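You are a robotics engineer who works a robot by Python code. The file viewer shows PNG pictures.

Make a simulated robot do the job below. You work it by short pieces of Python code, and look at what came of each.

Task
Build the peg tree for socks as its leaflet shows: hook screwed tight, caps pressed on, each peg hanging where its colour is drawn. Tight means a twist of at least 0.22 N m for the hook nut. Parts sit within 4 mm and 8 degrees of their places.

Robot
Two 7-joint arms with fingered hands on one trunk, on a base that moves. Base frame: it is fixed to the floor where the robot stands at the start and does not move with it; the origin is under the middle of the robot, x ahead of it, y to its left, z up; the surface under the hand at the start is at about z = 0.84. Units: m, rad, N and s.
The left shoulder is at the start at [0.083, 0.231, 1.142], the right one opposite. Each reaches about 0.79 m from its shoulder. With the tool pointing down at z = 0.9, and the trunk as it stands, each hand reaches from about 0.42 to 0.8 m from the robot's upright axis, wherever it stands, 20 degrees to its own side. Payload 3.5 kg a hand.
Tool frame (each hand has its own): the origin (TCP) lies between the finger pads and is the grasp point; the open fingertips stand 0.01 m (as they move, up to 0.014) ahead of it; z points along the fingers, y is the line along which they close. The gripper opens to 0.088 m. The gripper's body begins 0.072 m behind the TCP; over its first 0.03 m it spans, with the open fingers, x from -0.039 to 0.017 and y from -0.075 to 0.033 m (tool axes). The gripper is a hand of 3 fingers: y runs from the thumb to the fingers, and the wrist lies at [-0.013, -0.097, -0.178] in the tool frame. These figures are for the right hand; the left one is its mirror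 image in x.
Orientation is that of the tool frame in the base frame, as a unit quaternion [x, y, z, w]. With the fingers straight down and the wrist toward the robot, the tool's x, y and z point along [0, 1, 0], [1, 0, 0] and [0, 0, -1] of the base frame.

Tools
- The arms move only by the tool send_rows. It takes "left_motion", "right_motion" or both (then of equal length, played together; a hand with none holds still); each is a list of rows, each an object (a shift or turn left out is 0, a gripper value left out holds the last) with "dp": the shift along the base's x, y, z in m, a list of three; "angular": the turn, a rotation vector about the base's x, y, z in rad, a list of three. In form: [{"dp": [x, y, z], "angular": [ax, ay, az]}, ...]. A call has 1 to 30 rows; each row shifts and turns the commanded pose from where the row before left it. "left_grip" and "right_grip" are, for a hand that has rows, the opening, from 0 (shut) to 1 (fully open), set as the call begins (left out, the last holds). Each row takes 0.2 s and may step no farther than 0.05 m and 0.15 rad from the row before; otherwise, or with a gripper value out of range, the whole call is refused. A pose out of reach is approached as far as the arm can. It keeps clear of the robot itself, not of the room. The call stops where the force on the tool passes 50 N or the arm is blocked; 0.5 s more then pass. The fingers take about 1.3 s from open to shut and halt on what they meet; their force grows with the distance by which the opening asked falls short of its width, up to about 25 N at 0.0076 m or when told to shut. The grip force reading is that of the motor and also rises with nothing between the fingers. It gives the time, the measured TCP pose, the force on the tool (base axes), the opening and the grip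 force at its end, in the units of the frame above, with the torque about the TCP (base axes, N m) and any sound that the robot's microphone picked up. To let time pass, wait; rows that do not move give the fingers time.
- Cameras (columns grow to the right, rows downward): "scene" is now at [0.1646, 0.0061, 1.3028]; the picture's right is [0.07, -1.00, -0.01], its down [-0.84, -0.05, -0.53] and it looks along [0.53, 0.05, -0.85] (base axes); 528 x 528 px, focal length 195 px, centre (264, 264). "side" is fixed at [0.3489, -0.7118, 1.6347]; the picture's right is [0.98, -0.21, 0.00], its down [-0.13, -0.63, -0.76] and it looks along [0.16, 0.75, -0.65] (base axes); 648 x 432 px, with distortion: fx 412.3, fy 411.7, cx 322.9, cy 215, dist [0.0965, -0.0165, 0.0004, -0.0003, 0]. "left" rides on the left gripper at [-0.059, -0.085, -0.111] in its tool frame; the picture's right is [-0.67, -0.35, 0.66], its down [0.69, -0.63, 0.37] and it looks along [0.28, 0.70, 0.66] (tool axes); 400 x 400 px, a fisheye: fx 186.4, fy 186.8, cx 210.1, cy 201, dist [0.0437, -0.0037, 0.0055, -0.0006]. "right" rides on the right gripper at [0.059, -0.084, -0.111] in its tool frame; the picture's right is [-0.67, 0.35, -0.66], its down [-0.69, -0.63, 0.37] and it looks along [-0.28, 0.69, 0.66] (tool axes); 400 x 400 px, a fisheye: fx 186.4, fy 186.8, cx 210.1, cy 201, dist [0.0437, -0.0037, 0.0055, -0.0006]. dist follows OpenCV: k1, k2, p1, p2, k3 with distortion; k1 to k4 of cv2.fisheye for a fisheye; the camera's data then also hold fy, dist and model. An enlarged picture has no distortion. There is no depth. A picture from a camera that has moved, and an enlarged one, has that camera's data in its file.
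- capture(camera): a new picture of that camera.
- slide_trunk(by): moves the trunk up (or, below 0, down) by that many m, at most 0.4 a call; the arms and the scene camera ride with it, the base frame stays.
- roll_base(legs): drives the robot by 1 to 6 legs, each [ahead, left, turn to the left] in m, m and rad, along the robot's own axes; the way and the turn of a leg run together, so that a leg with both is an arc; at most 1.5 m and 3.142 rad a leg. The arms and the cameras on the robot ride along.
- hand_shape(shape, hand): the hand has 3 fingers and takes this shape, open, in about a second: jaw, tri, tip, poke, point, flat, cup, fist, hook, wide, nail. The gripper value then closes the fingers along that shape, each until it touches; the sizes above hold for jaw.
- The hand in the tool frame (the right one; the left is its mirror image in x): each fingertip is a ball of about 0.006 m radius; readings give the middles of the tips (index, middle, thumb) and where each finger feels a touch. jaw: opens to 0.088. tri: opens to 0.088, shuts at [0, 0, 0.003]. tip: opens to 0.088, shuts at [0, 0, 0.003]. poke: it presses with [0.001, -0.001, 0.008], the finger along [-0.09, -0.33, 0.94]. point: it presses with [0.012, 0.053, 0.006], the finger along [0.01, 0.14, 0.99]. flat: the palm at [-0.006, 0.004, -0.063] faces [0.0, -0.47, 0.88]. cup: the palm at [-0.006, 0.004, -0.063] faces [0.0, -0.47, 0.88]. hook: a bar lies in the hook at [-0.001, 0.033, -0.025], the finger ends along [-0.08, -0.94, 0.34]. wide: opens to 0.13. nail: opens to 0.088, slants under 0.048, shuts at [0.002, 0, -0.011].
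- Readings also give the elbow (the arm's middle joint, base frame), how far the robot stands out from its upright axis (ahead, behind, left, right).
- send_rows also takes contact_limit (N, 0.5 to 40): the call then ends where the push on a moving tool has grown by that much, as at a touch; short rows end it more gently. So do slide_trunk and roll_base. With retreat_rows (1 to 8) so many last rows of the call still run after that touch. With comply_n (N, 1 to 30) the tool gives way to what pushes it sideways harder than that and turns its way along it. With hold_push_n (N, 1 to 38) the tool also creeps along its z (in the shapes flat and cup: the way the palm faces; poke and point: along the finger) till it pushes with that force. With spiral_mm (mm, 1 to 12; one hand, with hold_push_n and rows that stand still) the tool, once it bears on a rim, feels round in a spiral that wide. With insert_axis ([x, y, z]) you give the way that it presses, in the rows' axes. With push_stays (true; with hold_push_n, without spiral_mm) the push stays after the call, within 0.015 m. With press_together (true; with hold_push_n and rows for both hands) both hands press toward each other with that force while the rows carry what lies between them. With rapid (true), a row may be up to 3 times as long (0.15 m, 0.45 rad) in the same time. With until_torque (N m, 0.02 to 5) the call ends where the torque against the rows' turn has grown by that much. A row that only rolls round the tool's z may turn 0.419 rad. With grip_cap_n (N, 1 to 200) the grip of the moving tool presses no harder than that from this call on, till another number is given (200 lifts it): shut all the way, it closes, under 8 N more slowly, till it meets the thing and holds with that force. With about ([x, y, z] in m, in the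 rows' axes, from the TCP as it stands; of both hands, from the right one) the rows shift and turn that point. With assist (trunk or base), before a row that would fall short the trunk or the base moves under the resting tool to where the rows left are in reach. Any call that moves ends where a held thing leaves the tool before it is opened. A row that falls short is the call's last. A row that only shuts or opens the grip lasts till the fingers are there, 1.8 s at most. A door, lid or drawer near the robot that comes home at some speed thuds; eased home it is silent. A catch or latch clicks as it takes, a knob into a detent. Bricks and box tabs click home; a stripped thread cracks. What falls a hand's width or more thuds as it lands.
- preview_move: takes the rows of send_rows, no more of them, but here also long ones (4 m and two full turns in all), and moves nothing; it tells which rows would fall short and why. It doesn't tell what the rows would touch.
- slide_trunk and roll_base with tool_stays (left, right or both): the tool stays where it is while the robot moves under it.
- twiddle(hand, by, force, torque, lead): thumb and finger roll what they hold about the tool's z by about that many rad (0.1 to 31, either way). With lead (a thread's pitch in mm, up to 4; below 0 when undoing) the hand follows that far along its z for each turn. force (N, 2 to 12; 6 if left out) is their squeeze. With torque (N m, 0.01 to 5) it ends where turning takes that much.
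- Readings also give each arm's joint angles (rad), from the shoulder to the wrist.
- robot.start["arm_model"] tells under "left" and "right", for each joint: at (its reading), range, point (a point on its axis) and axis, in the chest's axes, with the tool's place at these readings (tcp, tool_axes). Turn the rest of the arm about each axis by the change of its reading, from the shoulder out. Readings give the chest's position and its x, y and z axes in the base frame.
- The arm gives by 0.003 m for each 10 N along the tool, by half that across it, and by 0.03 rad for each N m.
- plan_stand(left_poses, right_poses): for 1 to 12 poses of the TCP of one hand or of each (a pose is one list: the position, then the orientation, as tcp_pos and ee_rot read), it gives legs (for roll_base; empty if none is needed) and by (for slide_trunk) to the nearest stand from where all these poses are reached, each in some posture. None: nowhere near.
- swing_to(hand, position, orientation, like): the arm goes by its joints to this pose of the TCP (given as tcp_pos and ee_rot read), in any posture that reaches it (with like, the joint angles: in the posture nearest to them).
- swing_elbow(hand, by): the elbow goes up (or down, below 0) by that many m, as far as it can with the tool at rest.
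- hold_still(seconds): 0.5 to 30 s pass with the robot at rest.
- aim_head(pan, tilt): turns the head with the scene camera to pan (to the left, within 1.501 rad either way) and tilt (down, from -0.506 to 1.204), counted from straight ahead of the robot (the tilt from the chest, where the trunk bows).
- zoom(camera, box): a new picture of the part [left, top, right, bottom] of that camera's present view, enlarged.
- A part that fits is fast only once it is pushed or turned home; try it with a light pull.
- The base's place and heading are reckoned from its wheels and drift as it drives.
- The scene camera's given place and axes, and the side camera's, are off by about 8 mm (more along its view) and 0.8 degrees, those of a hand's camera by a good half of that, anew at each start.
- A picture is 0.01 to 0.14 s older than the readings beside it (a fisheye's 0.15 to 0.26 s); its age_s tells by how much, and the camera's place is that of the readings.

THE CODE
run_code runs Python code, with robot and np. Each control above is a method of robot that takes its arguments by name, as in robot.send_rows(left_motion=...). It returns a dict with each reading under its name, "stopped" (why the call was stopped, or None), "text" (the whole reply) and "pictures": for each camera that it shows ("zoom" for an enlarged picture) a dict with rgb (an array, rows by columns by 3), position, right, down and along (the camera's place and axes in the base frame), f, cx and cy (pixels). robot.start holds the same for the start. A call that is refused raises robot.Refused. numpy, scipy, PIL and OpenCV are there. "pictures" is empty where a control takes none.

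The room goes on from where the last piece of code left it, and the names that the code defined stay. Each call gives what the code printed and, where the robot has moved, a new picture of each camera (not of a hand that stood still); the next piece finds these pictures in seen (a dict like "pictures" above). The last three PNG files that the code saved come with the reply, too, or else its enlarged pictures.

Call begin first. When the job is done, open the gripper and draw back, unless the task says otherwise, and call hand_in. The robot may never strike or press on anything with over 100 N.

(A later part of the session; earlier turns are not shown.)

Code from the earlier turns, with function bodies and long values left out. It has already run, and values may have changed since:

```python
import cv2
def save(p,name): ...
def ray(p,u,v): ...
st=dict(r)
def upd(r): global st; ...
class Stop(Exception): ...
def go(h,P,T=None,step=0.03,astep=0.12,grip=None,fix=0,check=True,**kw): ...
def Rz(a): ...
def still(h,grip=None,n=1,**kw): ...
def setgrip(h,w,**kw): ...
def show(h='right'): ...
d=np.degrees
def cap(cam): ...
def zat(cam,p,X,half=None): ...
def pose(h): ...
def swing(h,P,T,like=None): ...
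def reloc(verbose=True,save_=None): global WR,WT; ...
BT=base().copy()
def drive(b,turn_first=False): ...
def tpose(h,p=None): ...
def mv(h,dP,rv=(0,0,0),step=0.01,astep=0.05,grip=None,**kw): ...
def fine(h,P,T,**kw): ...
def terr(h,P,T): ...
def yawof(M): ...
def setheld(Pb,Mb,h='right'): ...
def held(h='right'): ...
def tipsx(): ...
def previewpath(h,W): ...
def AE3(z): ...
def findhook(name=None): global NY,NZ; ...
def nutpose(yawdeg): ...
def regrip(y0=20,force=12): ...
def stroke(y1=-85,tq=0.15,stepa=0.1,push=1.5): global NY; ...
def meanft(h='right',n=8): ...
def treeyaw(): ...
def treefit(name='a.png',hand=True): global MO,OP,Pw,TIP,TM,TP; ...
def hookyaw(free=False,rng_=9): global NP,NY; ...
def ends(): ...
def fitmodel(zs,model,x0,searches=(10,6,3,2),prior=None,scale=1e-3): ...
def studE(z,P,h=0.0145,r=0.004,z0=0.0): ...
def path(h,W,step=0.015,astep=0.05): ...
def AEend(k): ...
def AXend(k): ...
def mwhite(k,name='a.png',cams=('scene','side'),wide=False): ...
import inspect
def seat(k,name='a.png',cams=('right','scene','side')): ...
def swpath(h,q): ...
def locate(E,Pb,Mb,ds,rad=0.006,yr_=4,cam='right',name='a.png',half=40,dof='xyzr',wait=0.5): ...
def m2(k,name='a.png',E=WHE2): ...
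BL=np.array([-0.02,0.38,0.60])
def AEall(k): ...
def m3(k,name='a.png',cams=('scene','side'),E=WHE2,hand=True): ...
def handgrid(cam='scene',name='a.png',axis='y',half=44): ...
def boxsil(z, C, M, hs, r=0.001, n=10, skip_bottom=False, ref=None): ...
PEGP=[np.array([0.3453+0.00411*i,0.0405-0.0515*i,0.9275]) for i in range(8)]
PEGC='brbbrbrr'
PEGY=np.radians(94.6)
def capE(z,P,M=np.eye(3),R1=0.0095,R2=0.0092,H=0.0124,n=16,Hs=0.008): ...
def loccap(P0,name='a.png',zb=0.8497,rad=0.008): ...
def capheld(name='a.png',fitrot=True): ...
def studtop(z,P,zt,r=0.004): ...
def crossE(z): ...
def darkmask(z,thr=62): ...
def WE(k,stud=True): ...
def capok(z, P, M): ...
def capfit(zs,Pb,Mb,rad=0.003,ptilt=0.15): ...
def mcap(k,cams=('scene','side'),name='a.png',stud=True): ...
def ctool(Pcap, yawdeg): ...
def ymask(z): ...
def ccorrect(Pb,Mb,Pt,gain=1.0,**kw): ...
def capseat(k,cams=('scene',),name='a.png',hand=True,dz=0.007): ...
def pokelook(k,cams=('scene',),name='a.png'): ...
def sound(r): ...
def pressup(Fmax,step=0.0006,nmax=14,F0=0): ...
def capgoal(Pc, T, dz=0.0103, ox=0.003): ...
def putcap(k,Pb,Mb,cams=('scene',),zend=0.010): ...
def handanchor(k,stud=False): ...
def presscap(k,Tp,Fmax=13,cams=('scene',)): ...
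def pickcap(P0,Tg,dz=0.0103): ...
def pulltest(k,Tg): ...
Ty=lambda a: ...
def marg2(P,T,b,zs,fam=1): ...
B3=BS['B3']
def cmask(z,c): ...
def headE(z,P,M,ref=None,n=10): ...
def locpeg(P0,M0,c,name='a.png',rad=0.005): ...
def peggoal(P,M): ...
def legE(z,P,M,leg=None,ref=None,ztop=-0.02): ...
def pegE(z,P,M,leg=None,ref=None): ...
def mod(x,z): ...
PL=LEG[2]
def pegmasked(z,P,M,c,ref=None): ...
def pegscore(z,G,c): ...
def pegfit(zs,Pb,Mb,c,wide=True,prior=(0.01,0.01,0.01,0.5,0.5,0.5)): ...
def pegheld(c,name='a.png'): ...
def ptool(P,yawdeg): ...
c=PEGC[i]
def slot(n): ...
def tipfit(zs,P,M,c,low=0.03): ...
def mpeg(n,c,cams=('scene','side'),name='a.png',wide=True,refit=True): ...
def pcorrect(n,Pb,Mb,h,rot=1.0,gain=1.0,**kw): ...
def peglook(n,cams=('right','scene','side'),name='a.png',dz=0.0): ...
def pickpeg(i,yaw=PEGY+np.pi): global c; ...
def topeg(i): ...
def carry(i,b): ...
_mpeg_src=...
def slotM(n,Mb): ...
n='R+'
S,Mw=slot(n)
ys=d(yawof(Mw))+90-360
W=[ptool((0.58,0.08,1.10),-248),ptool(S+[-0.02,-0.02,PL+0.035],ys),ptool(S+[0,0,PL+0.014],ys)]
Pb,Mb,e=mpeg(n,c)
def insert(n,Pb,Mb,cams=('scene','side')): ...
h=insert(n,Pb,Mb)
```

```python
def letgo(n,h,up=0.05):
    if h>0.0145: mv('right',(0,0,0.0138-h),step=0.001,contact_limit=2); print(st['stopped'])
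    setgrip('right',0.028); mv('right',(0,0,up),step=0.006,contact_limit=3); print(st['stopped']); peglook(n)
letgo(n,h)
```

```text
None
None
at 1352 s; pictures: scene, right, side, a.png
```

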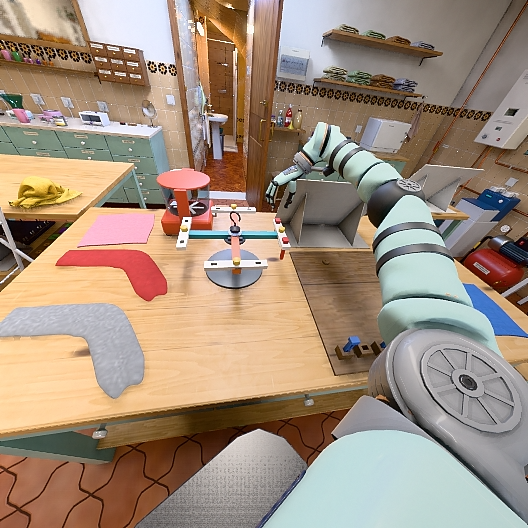

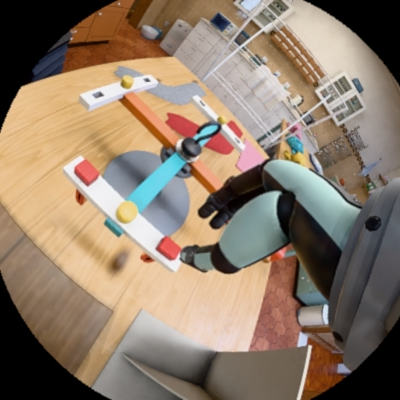

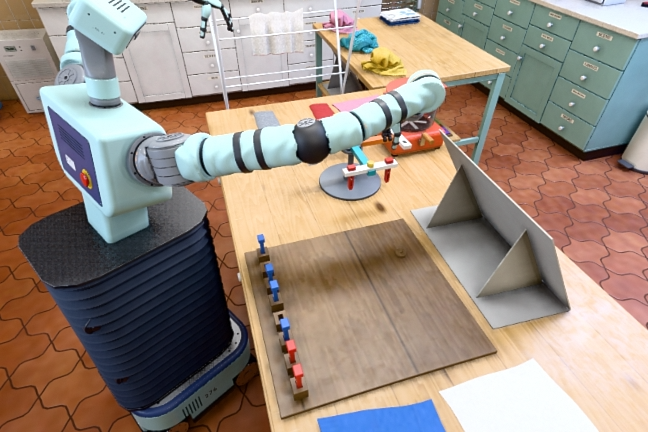

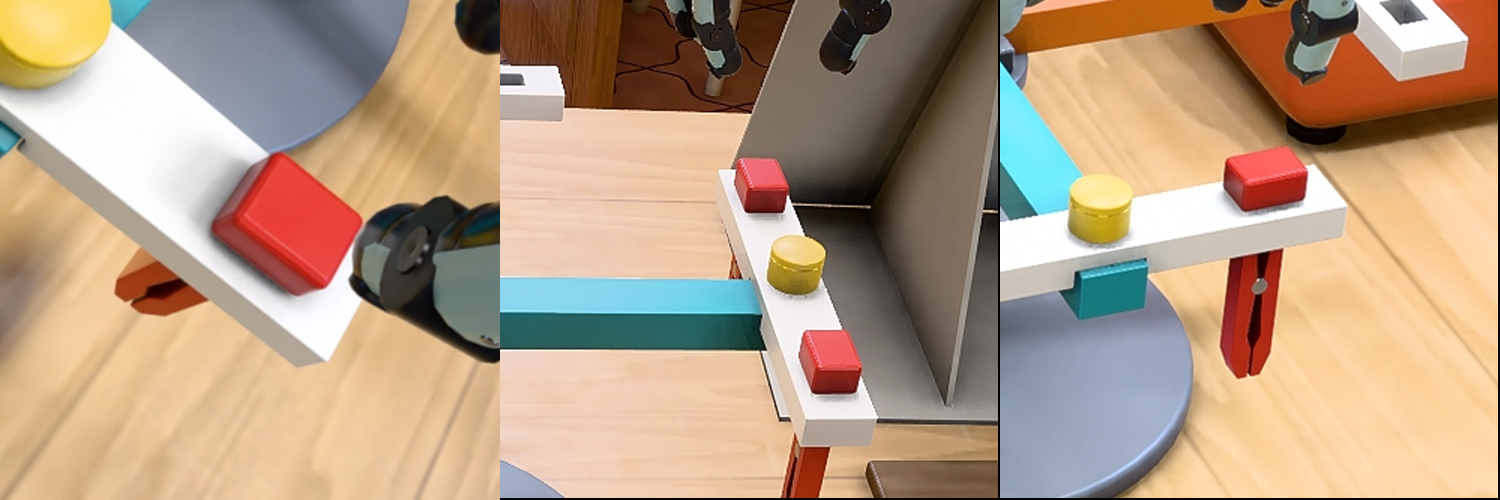

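```python
def topeg(i,b=None):
    drive(B3 if b is None else b); reloc()
    W=[(PEGP[i]+[0.045,0.02,0.07],Ty(-195)),(PEGP[i]+[0.0,0,0.04],Ty(-175.4))]
    print(previewpath('right',W)); path('right',W,step=0.02)
path('right',[((0.68,0.15,1.075),Ty(-258)),((0.57,0.09,1.07),Ty(-240)),((0.51,0.03,1.06),Ty(-210))],step=0.02)
topeg(6); pickpeg(6)
```

```text
q [1.637, 1.548, -1.306, 1.042, -1.379, 1.911, 1.232] elbow z 1.2004
   q [1.527, 1.902, -1.279, 1.513, -1.278, 1.99, 0.979] elbow z 1.2167
   q [1.447, 2.028, -1.269, 1.649, -1.559, 2.403, 0.244] elbow z 1.2268
reloc mm,deg [-0.1 -0.6] -0.03 {'inl': 0.3, 'n': 2572, 'med': 0.33} base [-0.1022  0.2662  0.4964]
every row is in reach
   q [-0.864, 2.115, -0.014, 0.684, -1.62, 2.59, -1.319] elbow z 1.2183
   q [-0.126, 2.206, -0.846, 1.182, -1.325, 1.972, -1.159] elbow z 1.2639
peg at [ 0.3704 -0.2718  0.9275] yaw -84.9 q 0.53
peg at [ 0.3694 -0.2698  0.9275] yaw -86.2 q 0.58
peg at [ 0.3688 -0.2697  0.9275] yaw -85.0 q 0.27
(array([2.1, 1.1, 0.8]), array([0.2 , 0.03, 0.14]))
None (array([-1.9, -0.9, -0.3]), array([-0.35, -0.3 ,  0.16]))
(5.0 10.4 3.3) (-9.2 11.2 2.6) (-0.4 -12.7 1.6) gf 9.3 [-0.03, 0.02, 0.0]
peg held off [-2.4  0.1 -1.1] rot [ 2.34  0.39 -1.27] {'inl': 0.98, 'n': 49, 'med': 0.2}
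at 1381 s; pictures: scene, right, left, side, a.png, b.png
```

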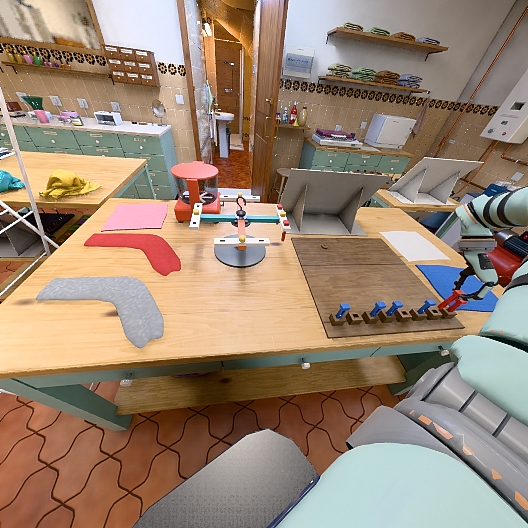

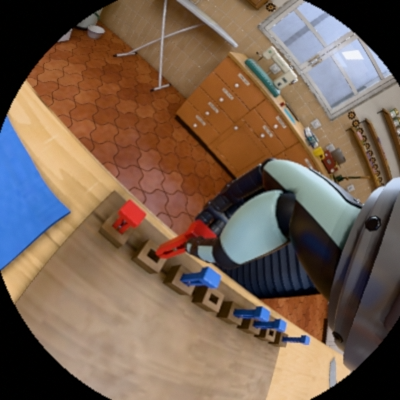

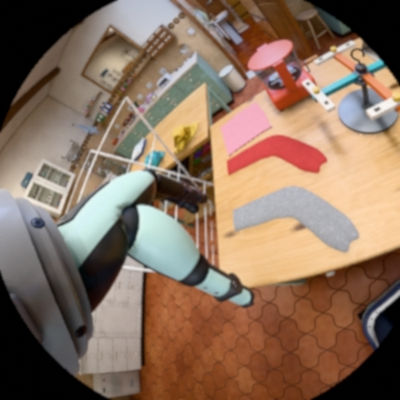

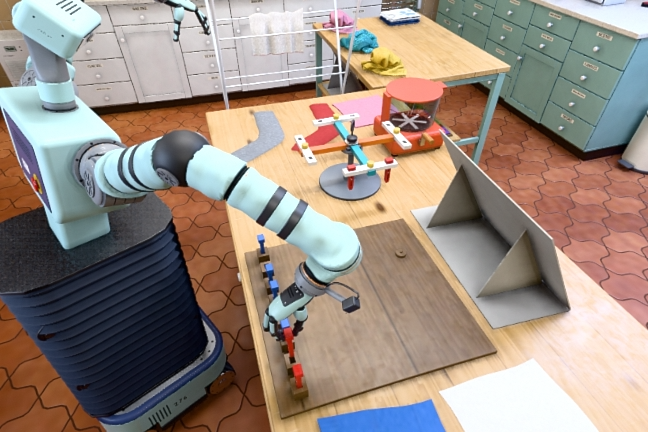

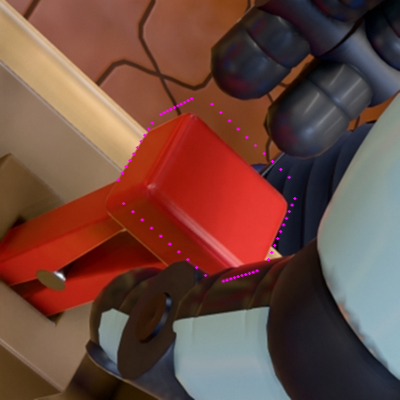

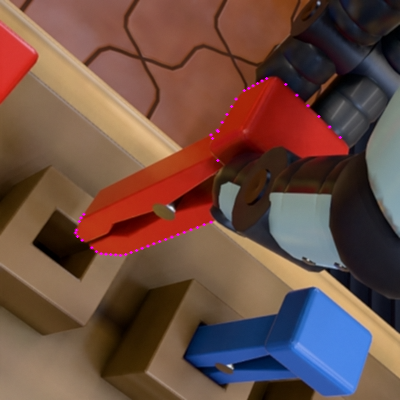

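```python
show(); i=6
W=[ptool(PEGP[i]+[0.045,0.02,0.05],-178),ptool((0.42,-0.14,1.0),-190),ptool((0.42,0.02,1.05),-215)]
print(previewpath('right',W)); path('right',W[:2],step=0.015)
```

```text
tcp [0.3558, -0.2787, 0.9685] F [-0.2, 0.4, -0.6] Tq [0.03, 0.0, 0.02] w 0.0117 gf 9.3 tips [[0.0045, 0.0104, 0.0026], [-0.0092, 0.0112, 0.0026], [-0.0004, -0.0127, 0.0016]] q [-0.122, 2.222, -0.878, 1.19, -1.293, 1.944, -1.154] elbow [0.2302, -0.113, 1.2647] stop None
   left_mean force: [0.24, -0.4, 0.12]
   right_mean force: [0.1, -0.06, -0.07]
   right_touch: [[0.0036, 0.0069, 0.003], [-0.0095, 0.0066, 0.0029], [0.0, -0.009, 0.0018]]
every row is in reach
   q [-0.731, 2.087, 0.002, 0.871, -1.751, 2.391, -1.33] elbow z 1.2202
   q [-0.195, 2.138, -0.29, 1.203, -1.66, 2.466, -0.862] elbow z 1.2497
at 1386 s; pictures: scene, right, side
```

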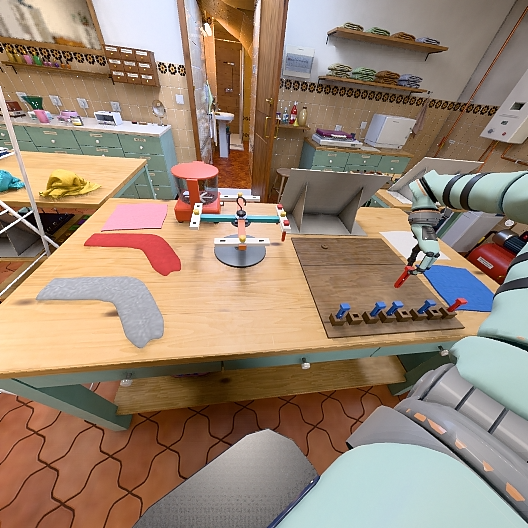

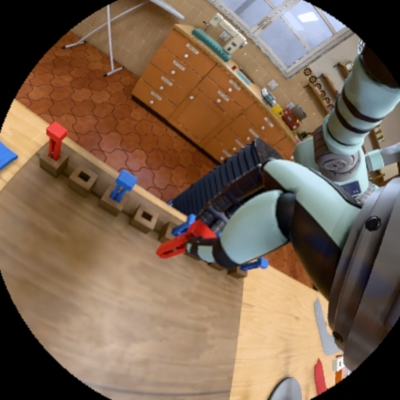

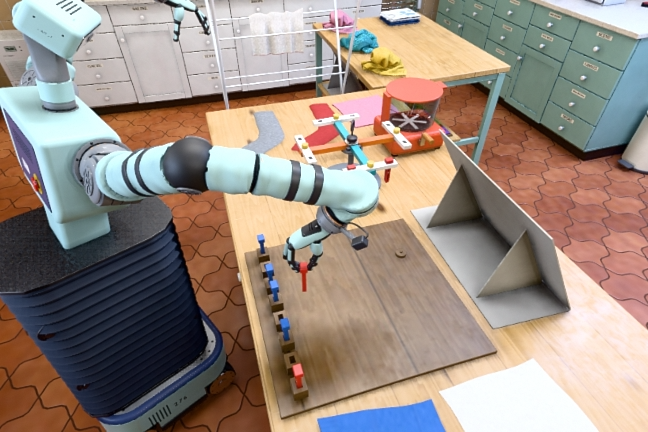

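```python
QC=[1.548,1.969,-1.384,1.641,-1.522,2.314,0.365]; swpath('right',QC)
```

```text
[ 0.418 -0.147  1.001] toolz [-0.05 -0.   -1.  ] elbow [ 0.25 -0.11  1.25]
[ 0.418 -0.132  1.006] toolz [-0.01 -0.01 -1.  ] elbow [ 0.24 -0.12  1.25]
[ 0.418 -0.111  1.01 ] toolz [ 0.01 -0.01 -1.  ] elbow [ 0.23 -0.13  1.25]
[ 0.419 -0.085  1.013] toolz [ 0.01 -0.01 -1.  ] elbow [ 0.23 -0.14  1.24]
[ 0.419 -0.053  1.02 ] toolz [ 0.01 -0.   -1.  ] elbow [ 0.23 -0.15  1.23]
[ 0.417 -0.018  1.031] toolz [ 0. -0. -1.] elbow [ 0.23 -0.15  1.22]
[0.412 0.017 1.047] toolz [-0.01 -0.02 -1.  ] elbow [ 0.24 -0.14  1.22]
at 1386 s; pictures: none, as the robot has not moved
```

```python
swing('right',*ptool((0.42,0.02,1.05),-215),QC)
path('right',[ptool((0.42,0.07,1.115),-232)]); drive(BL); reloc(); print(held()[0]); pegheld(c,None)
n='L+'; S,Mw=slot(n); ys=d(yawof(Mw))+90-360
W=[ptool((0.53,0.36,1.12),-245),ptool((0.60,0.47,1.115),-262),ptool(S+[-0.02,0,PL+0.032],ys),ptool(S+[0,0,PL+0.014],ys)]
print(previewpath('right',W)); path('right',W); show()
Pb,Mb,e=mpeg(n,c)
```

```text
q [1.025, 1.915, -0.618, 1.573, -1.349, 2.265, 0.822] elbow z 1.2206
reloc mm,deg [ 0.6 -1. ] -0.17 {'inl': 0.21, 'n': 1794, 'med': 0.38} base [-0.0186  0.3862  0.5994]
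[0.5208 0.2402 1.1164]
peg held off [-2.2 -0.1 -1.2] rot [ 2.19  0.31 -0.94] {'inl': 0.97, 'n': 37, 'med': 0.06}
every row is in reach
   q [1.183, 1.625, -0.531, 1.665, -1.407, 1.892, 1.653] elbow z 1.1769
   q [1.463, 1.271, -0.696, 1.395, -1.73, 1.787, 2.018] elbow z 1.1656
   q [1.609, 1.108, -0.84, 0.897, -1.796, 1.859, 1.705] elbow z 1.172
   q [1.646, 1.037, -0.887, 0.716, -1.812, 1.874, 1.58] elbow z 1.1755
tcp [0.7029, 0.4636, 1.0868] F [0.6, 0.8, -0.4] Tq [0.02, -0.01, 0.02] w 0.0113 gf 8.8 tips [[0.0045, 0.0104, 0.0026], [-0.0092, 0.0112, 0.0026], [-0.0004, -0.0127, 0.0016]] q [1.646, 1.037, -0.887, 0.716, -1.812, 1.874, 1.58] elbow [0.4826, 0.2307, 1.1755] stop None
   right_touch: [[0.0039, 0.007, 0.0031], [-0.009, 0.0068, 0.0033], [0.0001, -0.0092, 0.002]]
   right joints allow a turn about the tool's z of: [0.873, 0.0]
anchor [-0.2  1.9  0.4] 0.58 scene [-0.1  1.6  0.1] 0.58 side [ 1.2 -0.3  0.1] 0.8 baryaw 0.24 pitch 0.17 
  tip [-2.3 -0.1 16.3] [0.94, 0.97, 1.0] (whole [-2.3 -0.  16.3] ) head [-2.3 -0.1 94.1] rot [0.  0.1 0.5] {'inl': 0.92, 'n': 212, 'med': 0.34} | held off [-1.8 -1.1 -3.2] rot [ 1.91  0.31 -0.26]
at 1402 s; pictures: scene, right, left, side, a.png
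```

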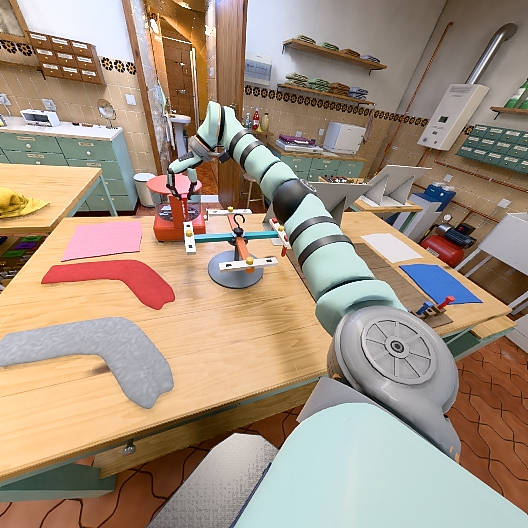

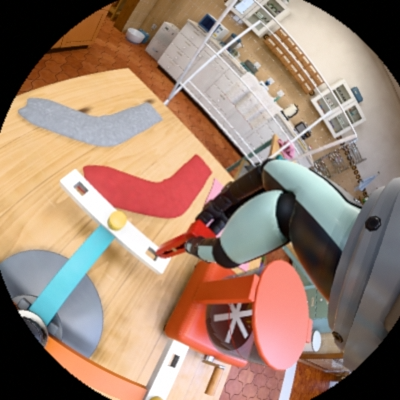

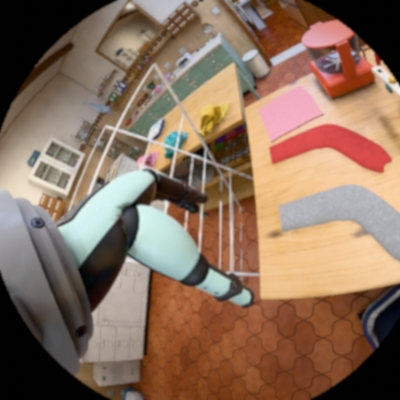

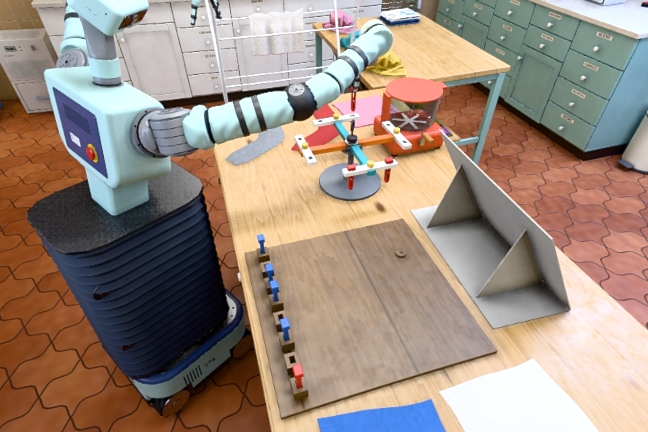

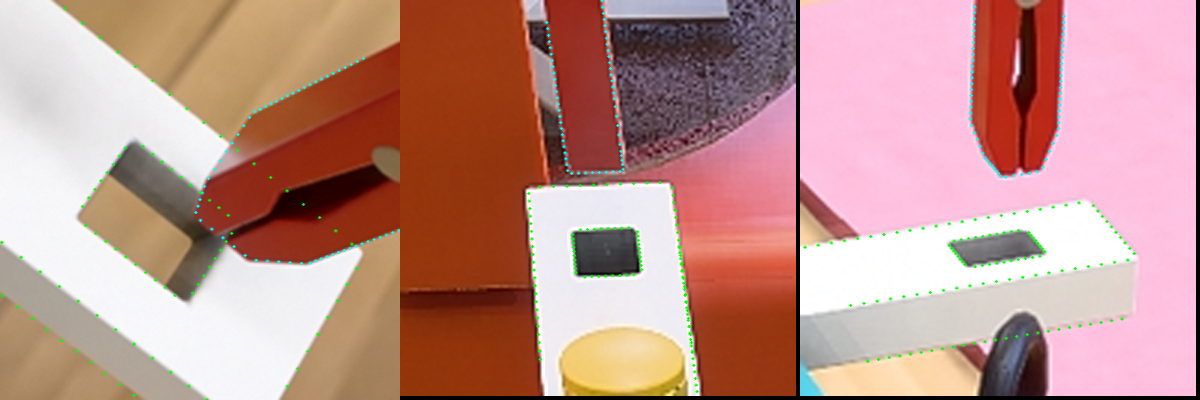

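```python
upd(robot.swing_elbow(hand='right',by=0.03)); Pb,Mb,e=mpeg(n,c)
h=insert(n,Pb,Mb); show()
```

```text
anchor [-0.2  1.9  0.8] 0.66 scene [-0.1  1.5  0. ] 0.75 side [ 1.  -0.3  0. ] 0.97 baryaw 0.20 pitch 0.15 
  tip [-2.2  0.1 16.6] [0.97, 1.0, 1.0] (whole [-2.2  0.2 16.6] ) head [-2.   0.2 94.4] rot [-0.   0.1 -1. ] {'inl': 0.9, 'n': 202, 'med': 0.25} | held off [-1.7 -1.  -3. ] rot [ 1.84  0.37 -1.57]
anchor [ 2.  -1.6  0.2] 0.33 scene [-0.1  1.5  0.1] 0.88 side [ 1.  -0.3  0. ] 0.96 baryaw 0.22 pitch 0.17 
  tip [2.2 0.8 5.3] [0.11, 0.26, 0.98] (whole [1.2 3.3 3.8] ) head [ 2.   0.8 83.1] rot [ 0.  -0.1 -0.2] {'inl': 0.6, 'n': 102, 'med': 0.39} | held off [-0.8  1.3 -4. ] rot [ 1.79  0.23 -1.12]
anchor [0.7 1.2 0.3] 0.91 scene [-0.1  1.5  0.1] 0.96 side [ 1.  -0.3  0. ] 0.95 baryaw 0.06 pitch 0.19 
  tip [-0.9 -1.9  3.2] [0.97, 1.0, 1.0] (whole [-0.8 -1.8  3.3] ) head [-0.9 -2.1 81. ] rot [ 0.2 -0.   0.3] {'inl': 0.95, 'n': 220, 'med': 0.32} | held off [-1.9 -0.9 -2.6] rot [ 1.91  0.18 -0.49]
anchor [-0.8  1.6  1.5] 0.81 scene [-0.1  1.5  0.1] 0.98 side [ 1.  -0.3  0. ] 0.94 baryaw -0.02 pitch 0.17 
  tip [-0.1 -0.3  2.8] [0.95, 1.0, 1.0] (whole [-0.  -0.3  2.9] ) head [-0.2 -0.7 80.6] rot [ 0.3 -0.1 -0.1] {'inl': 0.92, 'n': 216, 'med': 0.27} | held off [-2.2 -0.4 -1.7] rot [ 2.02  0.24 -0.94]
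None [  0.2  -0.8 -14.4] [0.6, 0.0, -0.1]
None [  1.6  -0.2 -67. ] [0.4, -0.5, 0.0] head 13.6
tcp [0.7024, 0.4647, 1.0055] F [0.5, -0.2, -0.1] Tq [0.01, 0.03, 0.0] w 0.0113 gf 9.2 tips [[0.0045, 0.0104, 0.0026], [-0.0092, 0.0112, 0.0026], [-0.0004, -0.0127, 0.0016]] q [1.62, 1.138, -1.279, 0.885, -1.332, 1.515, 1.649] elbow [0.4836, 0.2049, 1.1594] stop None
   left_mean force: [-0.23, -0.04, 0.03]
   right_mean force: [0.0, 0.04, 0.01]
   right_touch: [[0.0032, 0.0068, 0.0026], [-0.0087, 0.0071, 0.0029], [0.0002, -0.0091, 0.002]]
at 1418 s; pictures: scene, right, side, a.png, b.png
```

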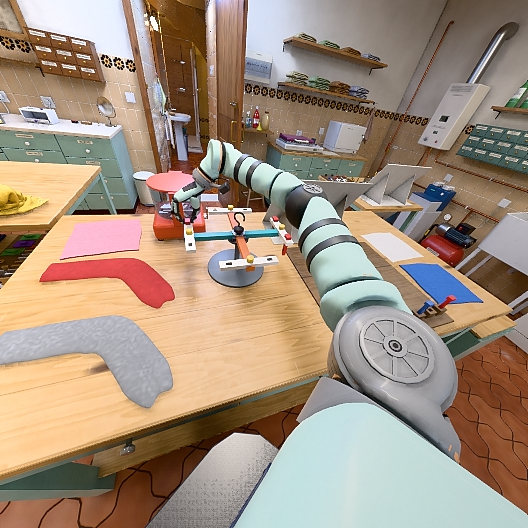

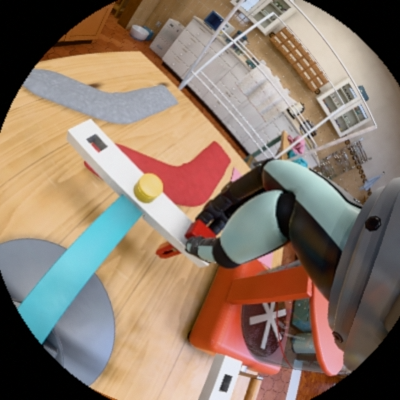

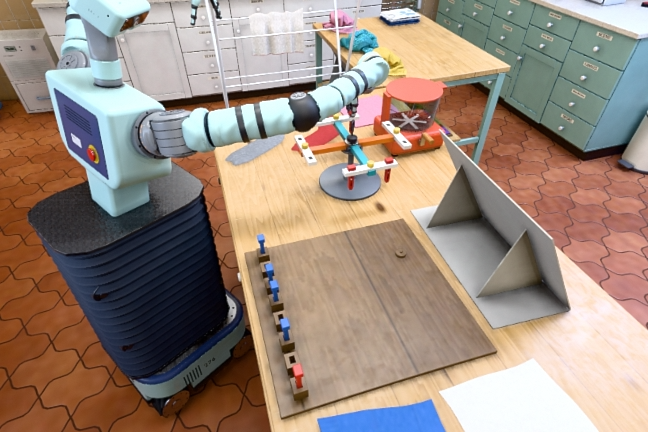

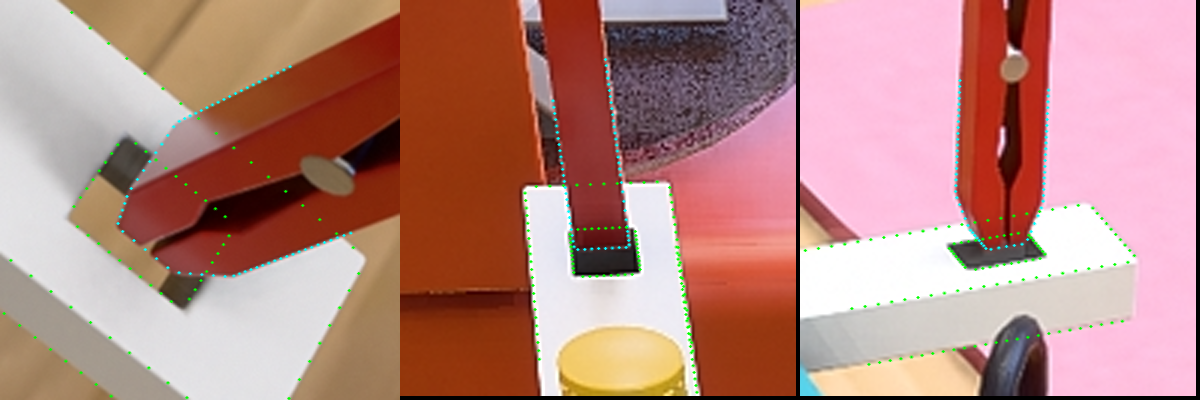

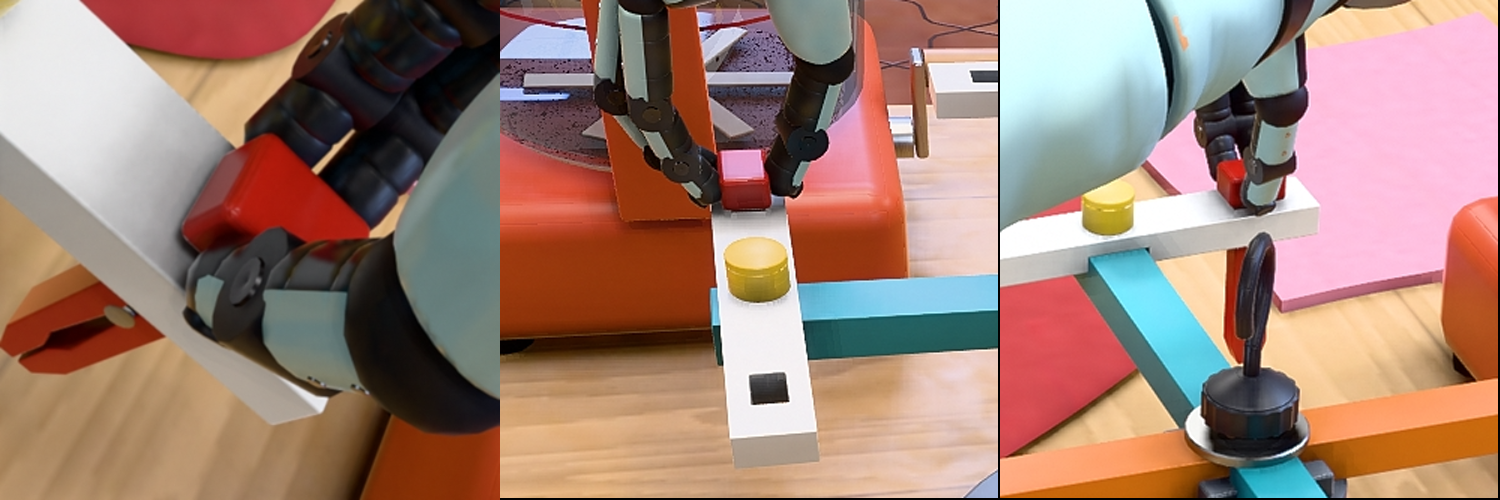

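```python
letgo(n,h)
path('right',[((0.66,0.48,1.09),Ty(-264)),((0.58,0.46,1.10),Ty(-258)),((0.52,0.36,1.11),Ty(-238)),((0.51,0.22,1.10),Ty(-222))],step=0.02)
```

```text
None
   q [1.752, 1.225, -1.295, 1.063, -1.389, 1.578, 1.824] elbow z 1.2094
   q [1.726, 1.435, -1.23, 1.506, -1.356, 1.513, 1.983] elbow z 1.2193
   q [1.658, 1.721, -1.182, 1.721, -1.227, 1.756, 1.524] elbow z 1.2232
   q [1.552, 1.97, -1.223, 1.66, -1.363, 2.211, 0.757] elbow z 1.2309
at 1429 s; pictures: scene, right, side, a.png
```

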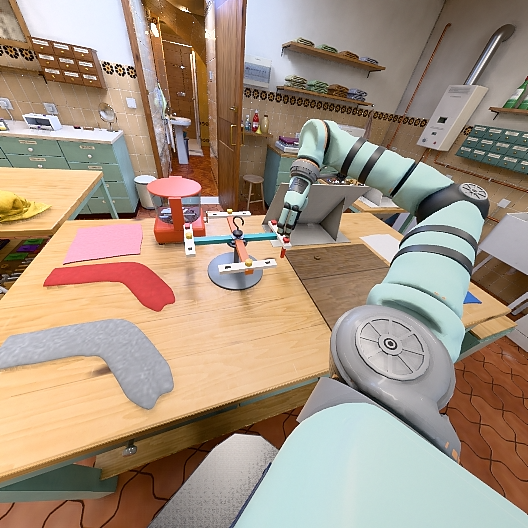

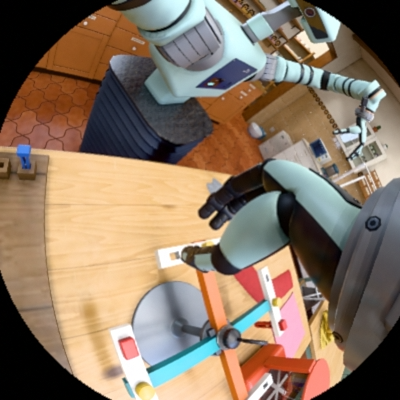

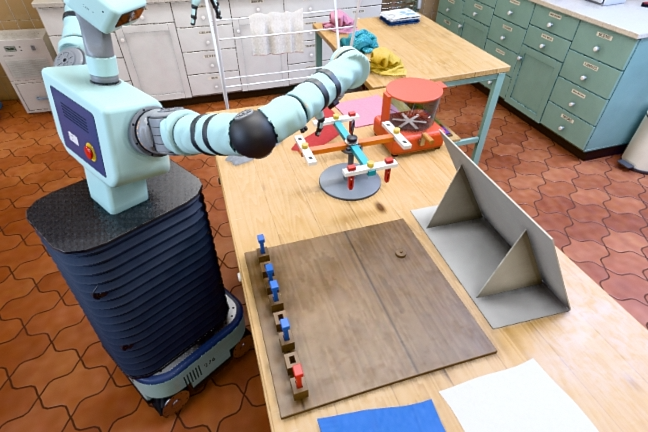

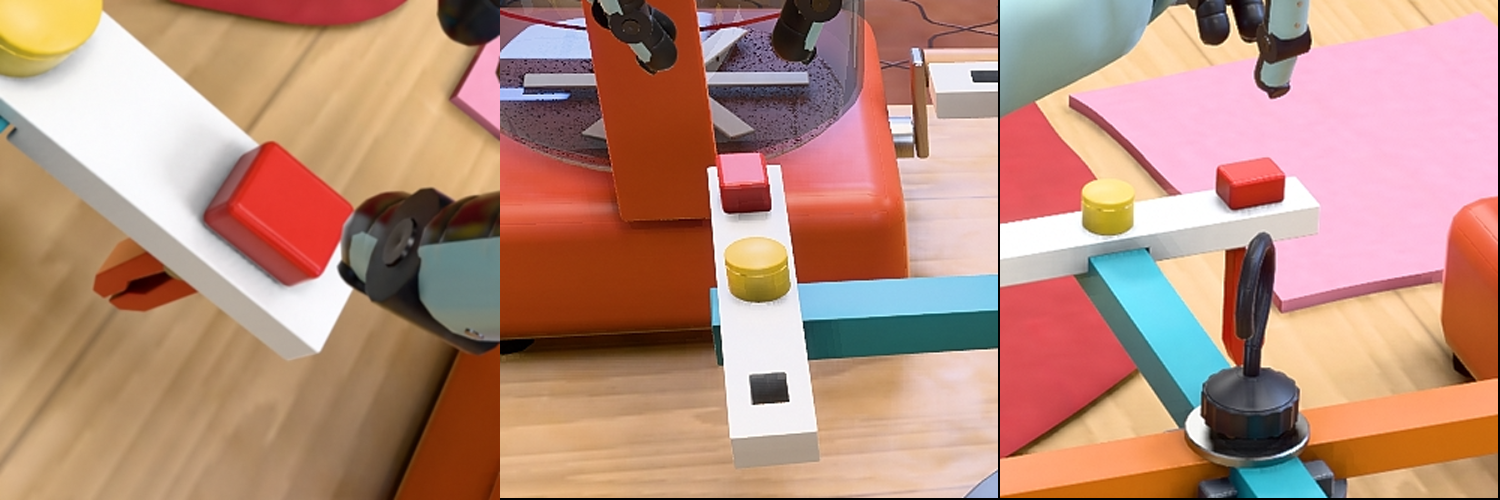

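```python
def cmask(z,c):
    hsv=cv2.cvtColor(z['rgb'],cv2.COLOR_RGB2HSV); h,s,v=[hsv[...,i].astype(int) for i in range(3)]
    return (((h<=4)|(h>=172))&(s>105)&(v>55)) if c=='r' else ((h>=100)&(h<=118)&(s>80)&(v>55))
B7=np.array([-0.095,0.16,0.5]); print(round(marg2(PEGP[7],Ty(184.6),B7,(0.925,0.98)),2))
topeg(7,B7); pickpeg(7)
```

```text
0.41
reloc mm,deg [0. 0.] -0.0 {'inl': 0.2, 'n': 1657, 'med': 0.73} base [-0.1006  0.156   0.4994]
every row is in reach
   q [1.049, 1.993, -1.33, 1.166, -2.037, 2.644, -0.916] elbow z 1.2222
   q [1.114, 2.133, -1.504, 1.445, -1.948, 2.32, -0.958] elbow z 1.24
peg at [ 0.3717 -0.3246  0.9275] yaw -86.4 q 0.6
Traceback (most recent call last):
  File "code207", line 5, in <module>
    topeg(7,B7); pickpeg(7)
                 ~~~~~~~^^^
  File "code197", line 4, in pickpeg
    Pp,Mp,q=locpeg(PEGP[i],M0,c,None); assert q>0.45 and np.linalg.norm(Pp-PEGP[i])<0.005
                                              ^^^^^^^^^^^^^^^^^^^^^^^^^^^^^^^^^^^^^^^^^^^
AssertionError
at 1440 s; pictures: scene, right, left, side, 3587_zoom.png, 3588_zoom.png, 3598_zoom.png
```

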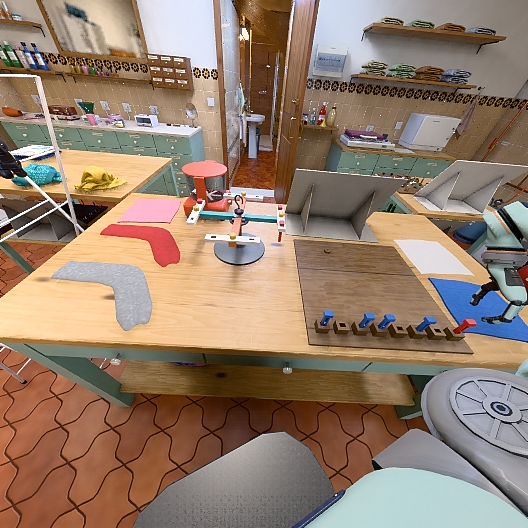

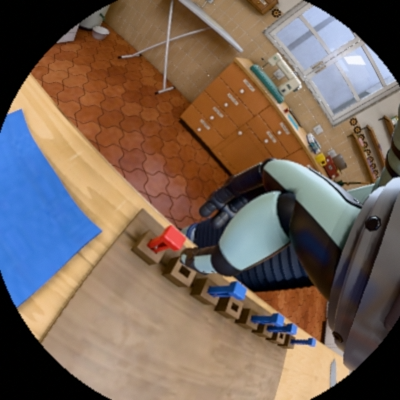

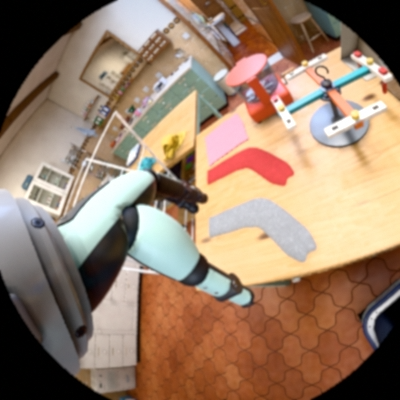

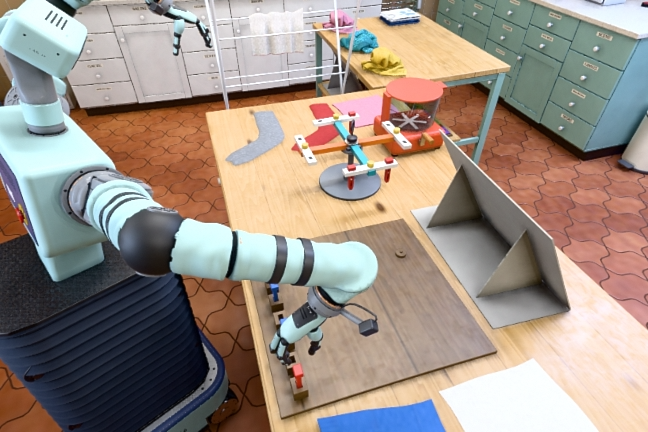

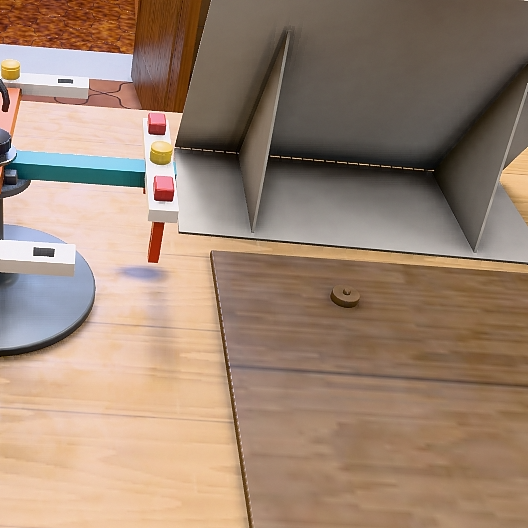

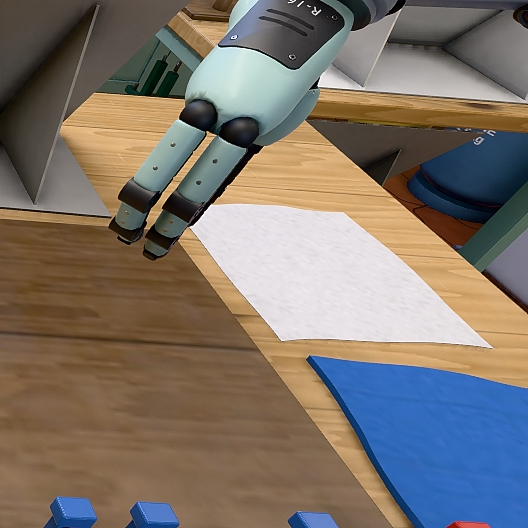

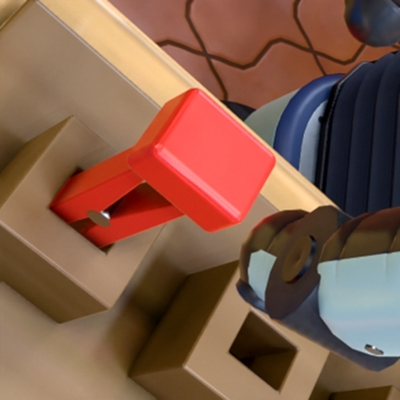

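```python
exec(inspect.getsource(reloc).replace("x=g[int(np.argmax(s))]","x=g[int(np.argmax(s))]+[4e-4,4e-4,8e-4]"))
reloc(); reloc()
sc=cap('scene'); sd=cap('side')
def plane(p,a,b):
    o,d1=ray(p,*a); _,d2=ray(p,*b); n=np.cross(d1,d2); return n/np.linalg.norm(n),o
n1,o1=plane(sc,(38,78),(78,232)); n2,o2=plane(sd,(210,2),(228,105))
for z_ in(0.9,1.2,1.4): print(np.linalg.solve(np.array([n1,n2,[0,0,1]]),[n1@o1,n2@o2,z_]))
print('left hand',pose('left')[0],st['left_elbow'])
```

```text
reloc mm,deg [-2.  -3.5] -0.18 {'inl': 0.29, 'n': 2482, 'med': 0.36} base [-0.0988  0.1573  0.5025]
reloc mm,deg [-0.  0.] -0.0 {'inl': 0.29, 'n': 2487, 'med': 0.36} base [-0.0988  0.1573  0.5026]
[0.3103 0.623  0.9   ]
[0.3127 0.5097 1.2   ]
[0.3143 0.4342 1.4   ]
left hand [0.2455 0.5204 1.2253] [-0.0711, 0.633, 1.3234]
at 1441 s; pictures: scene, side, 3611_zoom.png, 3612_zoom.png, 3613_zoom.png
```

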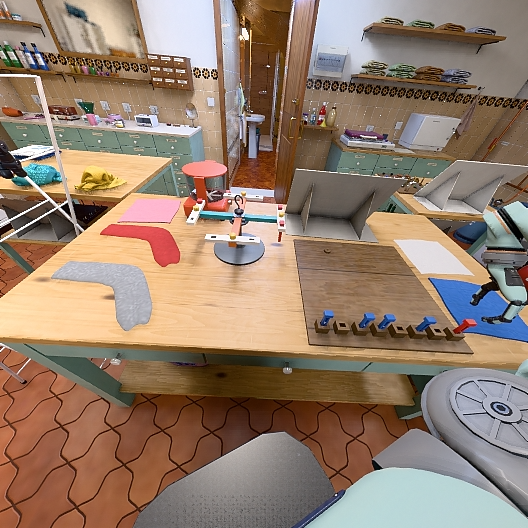

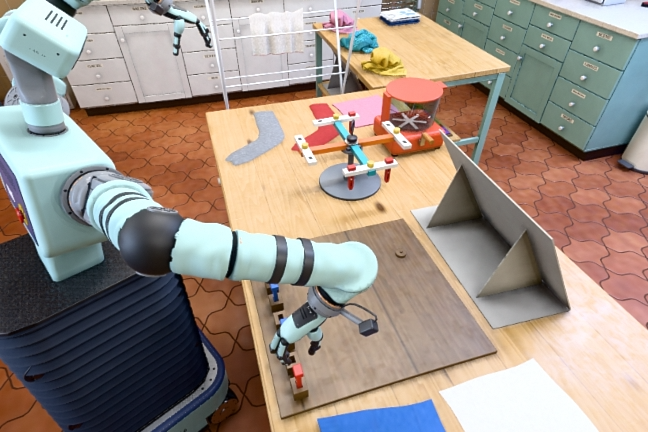

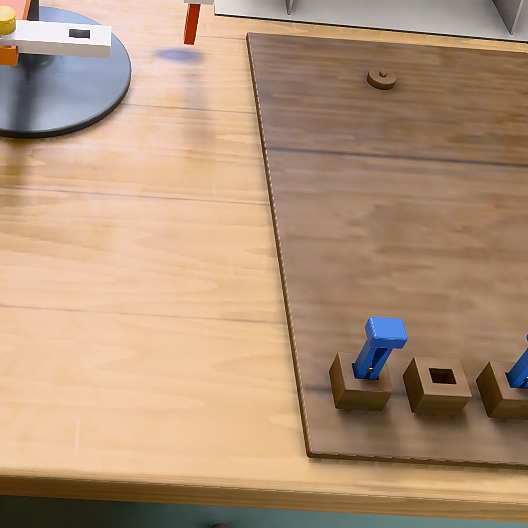

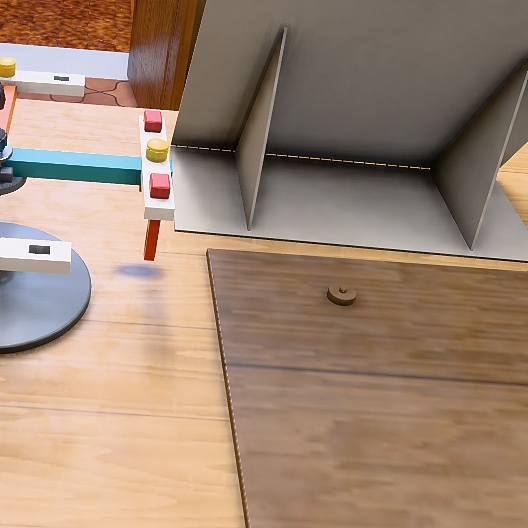

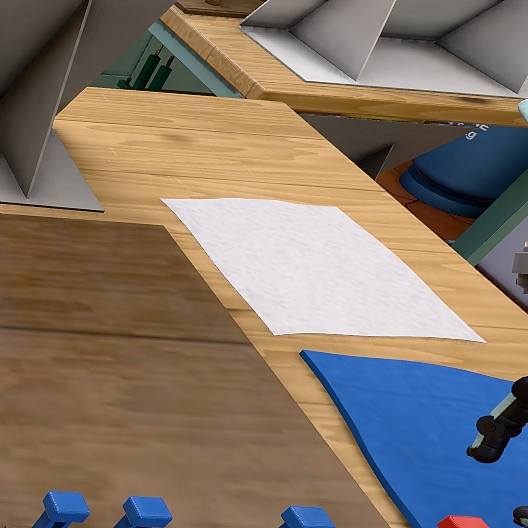

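```python
z=zat('side',sd,ray(sd,290,50)[0]+2*ray(sd,290,50)[1],130); save(z['rgb'],'c.png')
for seg_ in [((338,2),(340,90)),((357,2),(348,70))]:
    n2,o2=plane(sd,*seg_); print([np.round(np.linalg.solve(np.array([n1,n2,[0,0,1]]),[n1@o1,n2@o2,z_]),3) for z_ in(0.9,1.3)])
go('right',PEGP[7]+[0,0,0.04],Ty(-175.4)); pickpeg(7)
```

```text
[array([0.834, 1.148, 0.9  ]), array([0.757, 0.916, 1.3  ])]
[array([0.901, 1.214, 0.9  ]), array([0.884, 1.043, 1.3  ])]
peg at [ 0.3731 -0.3219  0.9275] yaw -85.3 q 0.65
peg at [ 0.3753 -0.3195  0.9275] yaw -87.1 q 0.43
Traceback (most recent call last):
  File "code209", line 4, in <module>
    go('right',PEGP[7]+[0,0,0.04],Ty(-175.4)); pickpeg(7)
                                               ~~~~~~~^^^
  File "code197", line 6, in pickpeg
    Pp,Mp,q=locpeg(Pp,M0,c,None,rad=0.003); assert q>0.45
                                                   ^^^^^^
AssertionError
at 1444 s; pictures: scene, right, side, c.png
```

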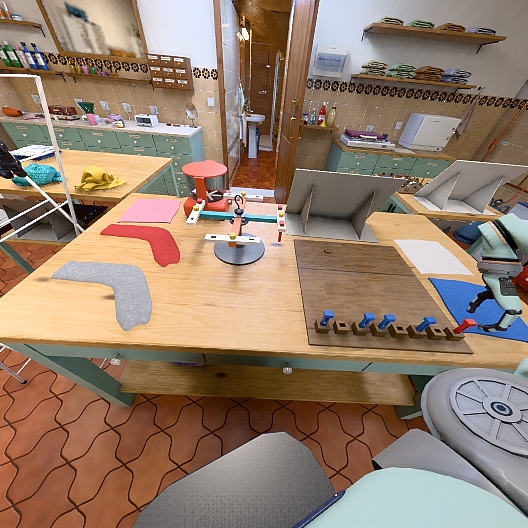

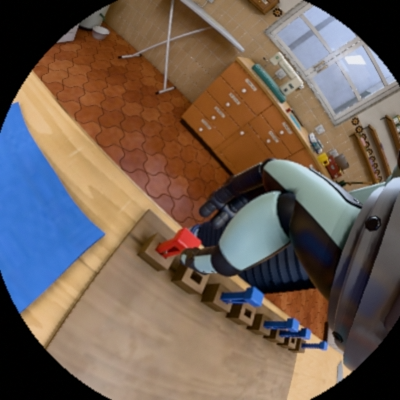

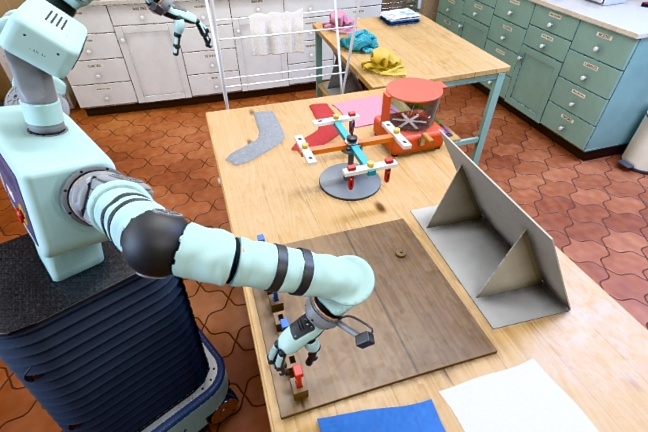

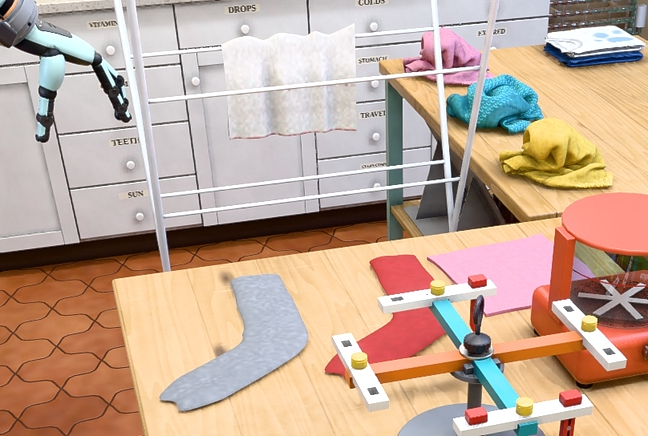

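```python
Pp,Mp,q=locpeg(PEGP[7],Rz(PEGY+np.pi),'r','a.png',rad=0.004)
z=zat('right',cap('right'),Pp-[0,0,0.006],34); save(np.uint8(cmask(z,'r')[...,None]*[255,255,255]),'b.png')
```

```text
peg at [ 0.3751 -0.3181  0.9275] yaw -86.8 q 0.52
at 1445 s; pictures: scene, side, a.png, b.png
```

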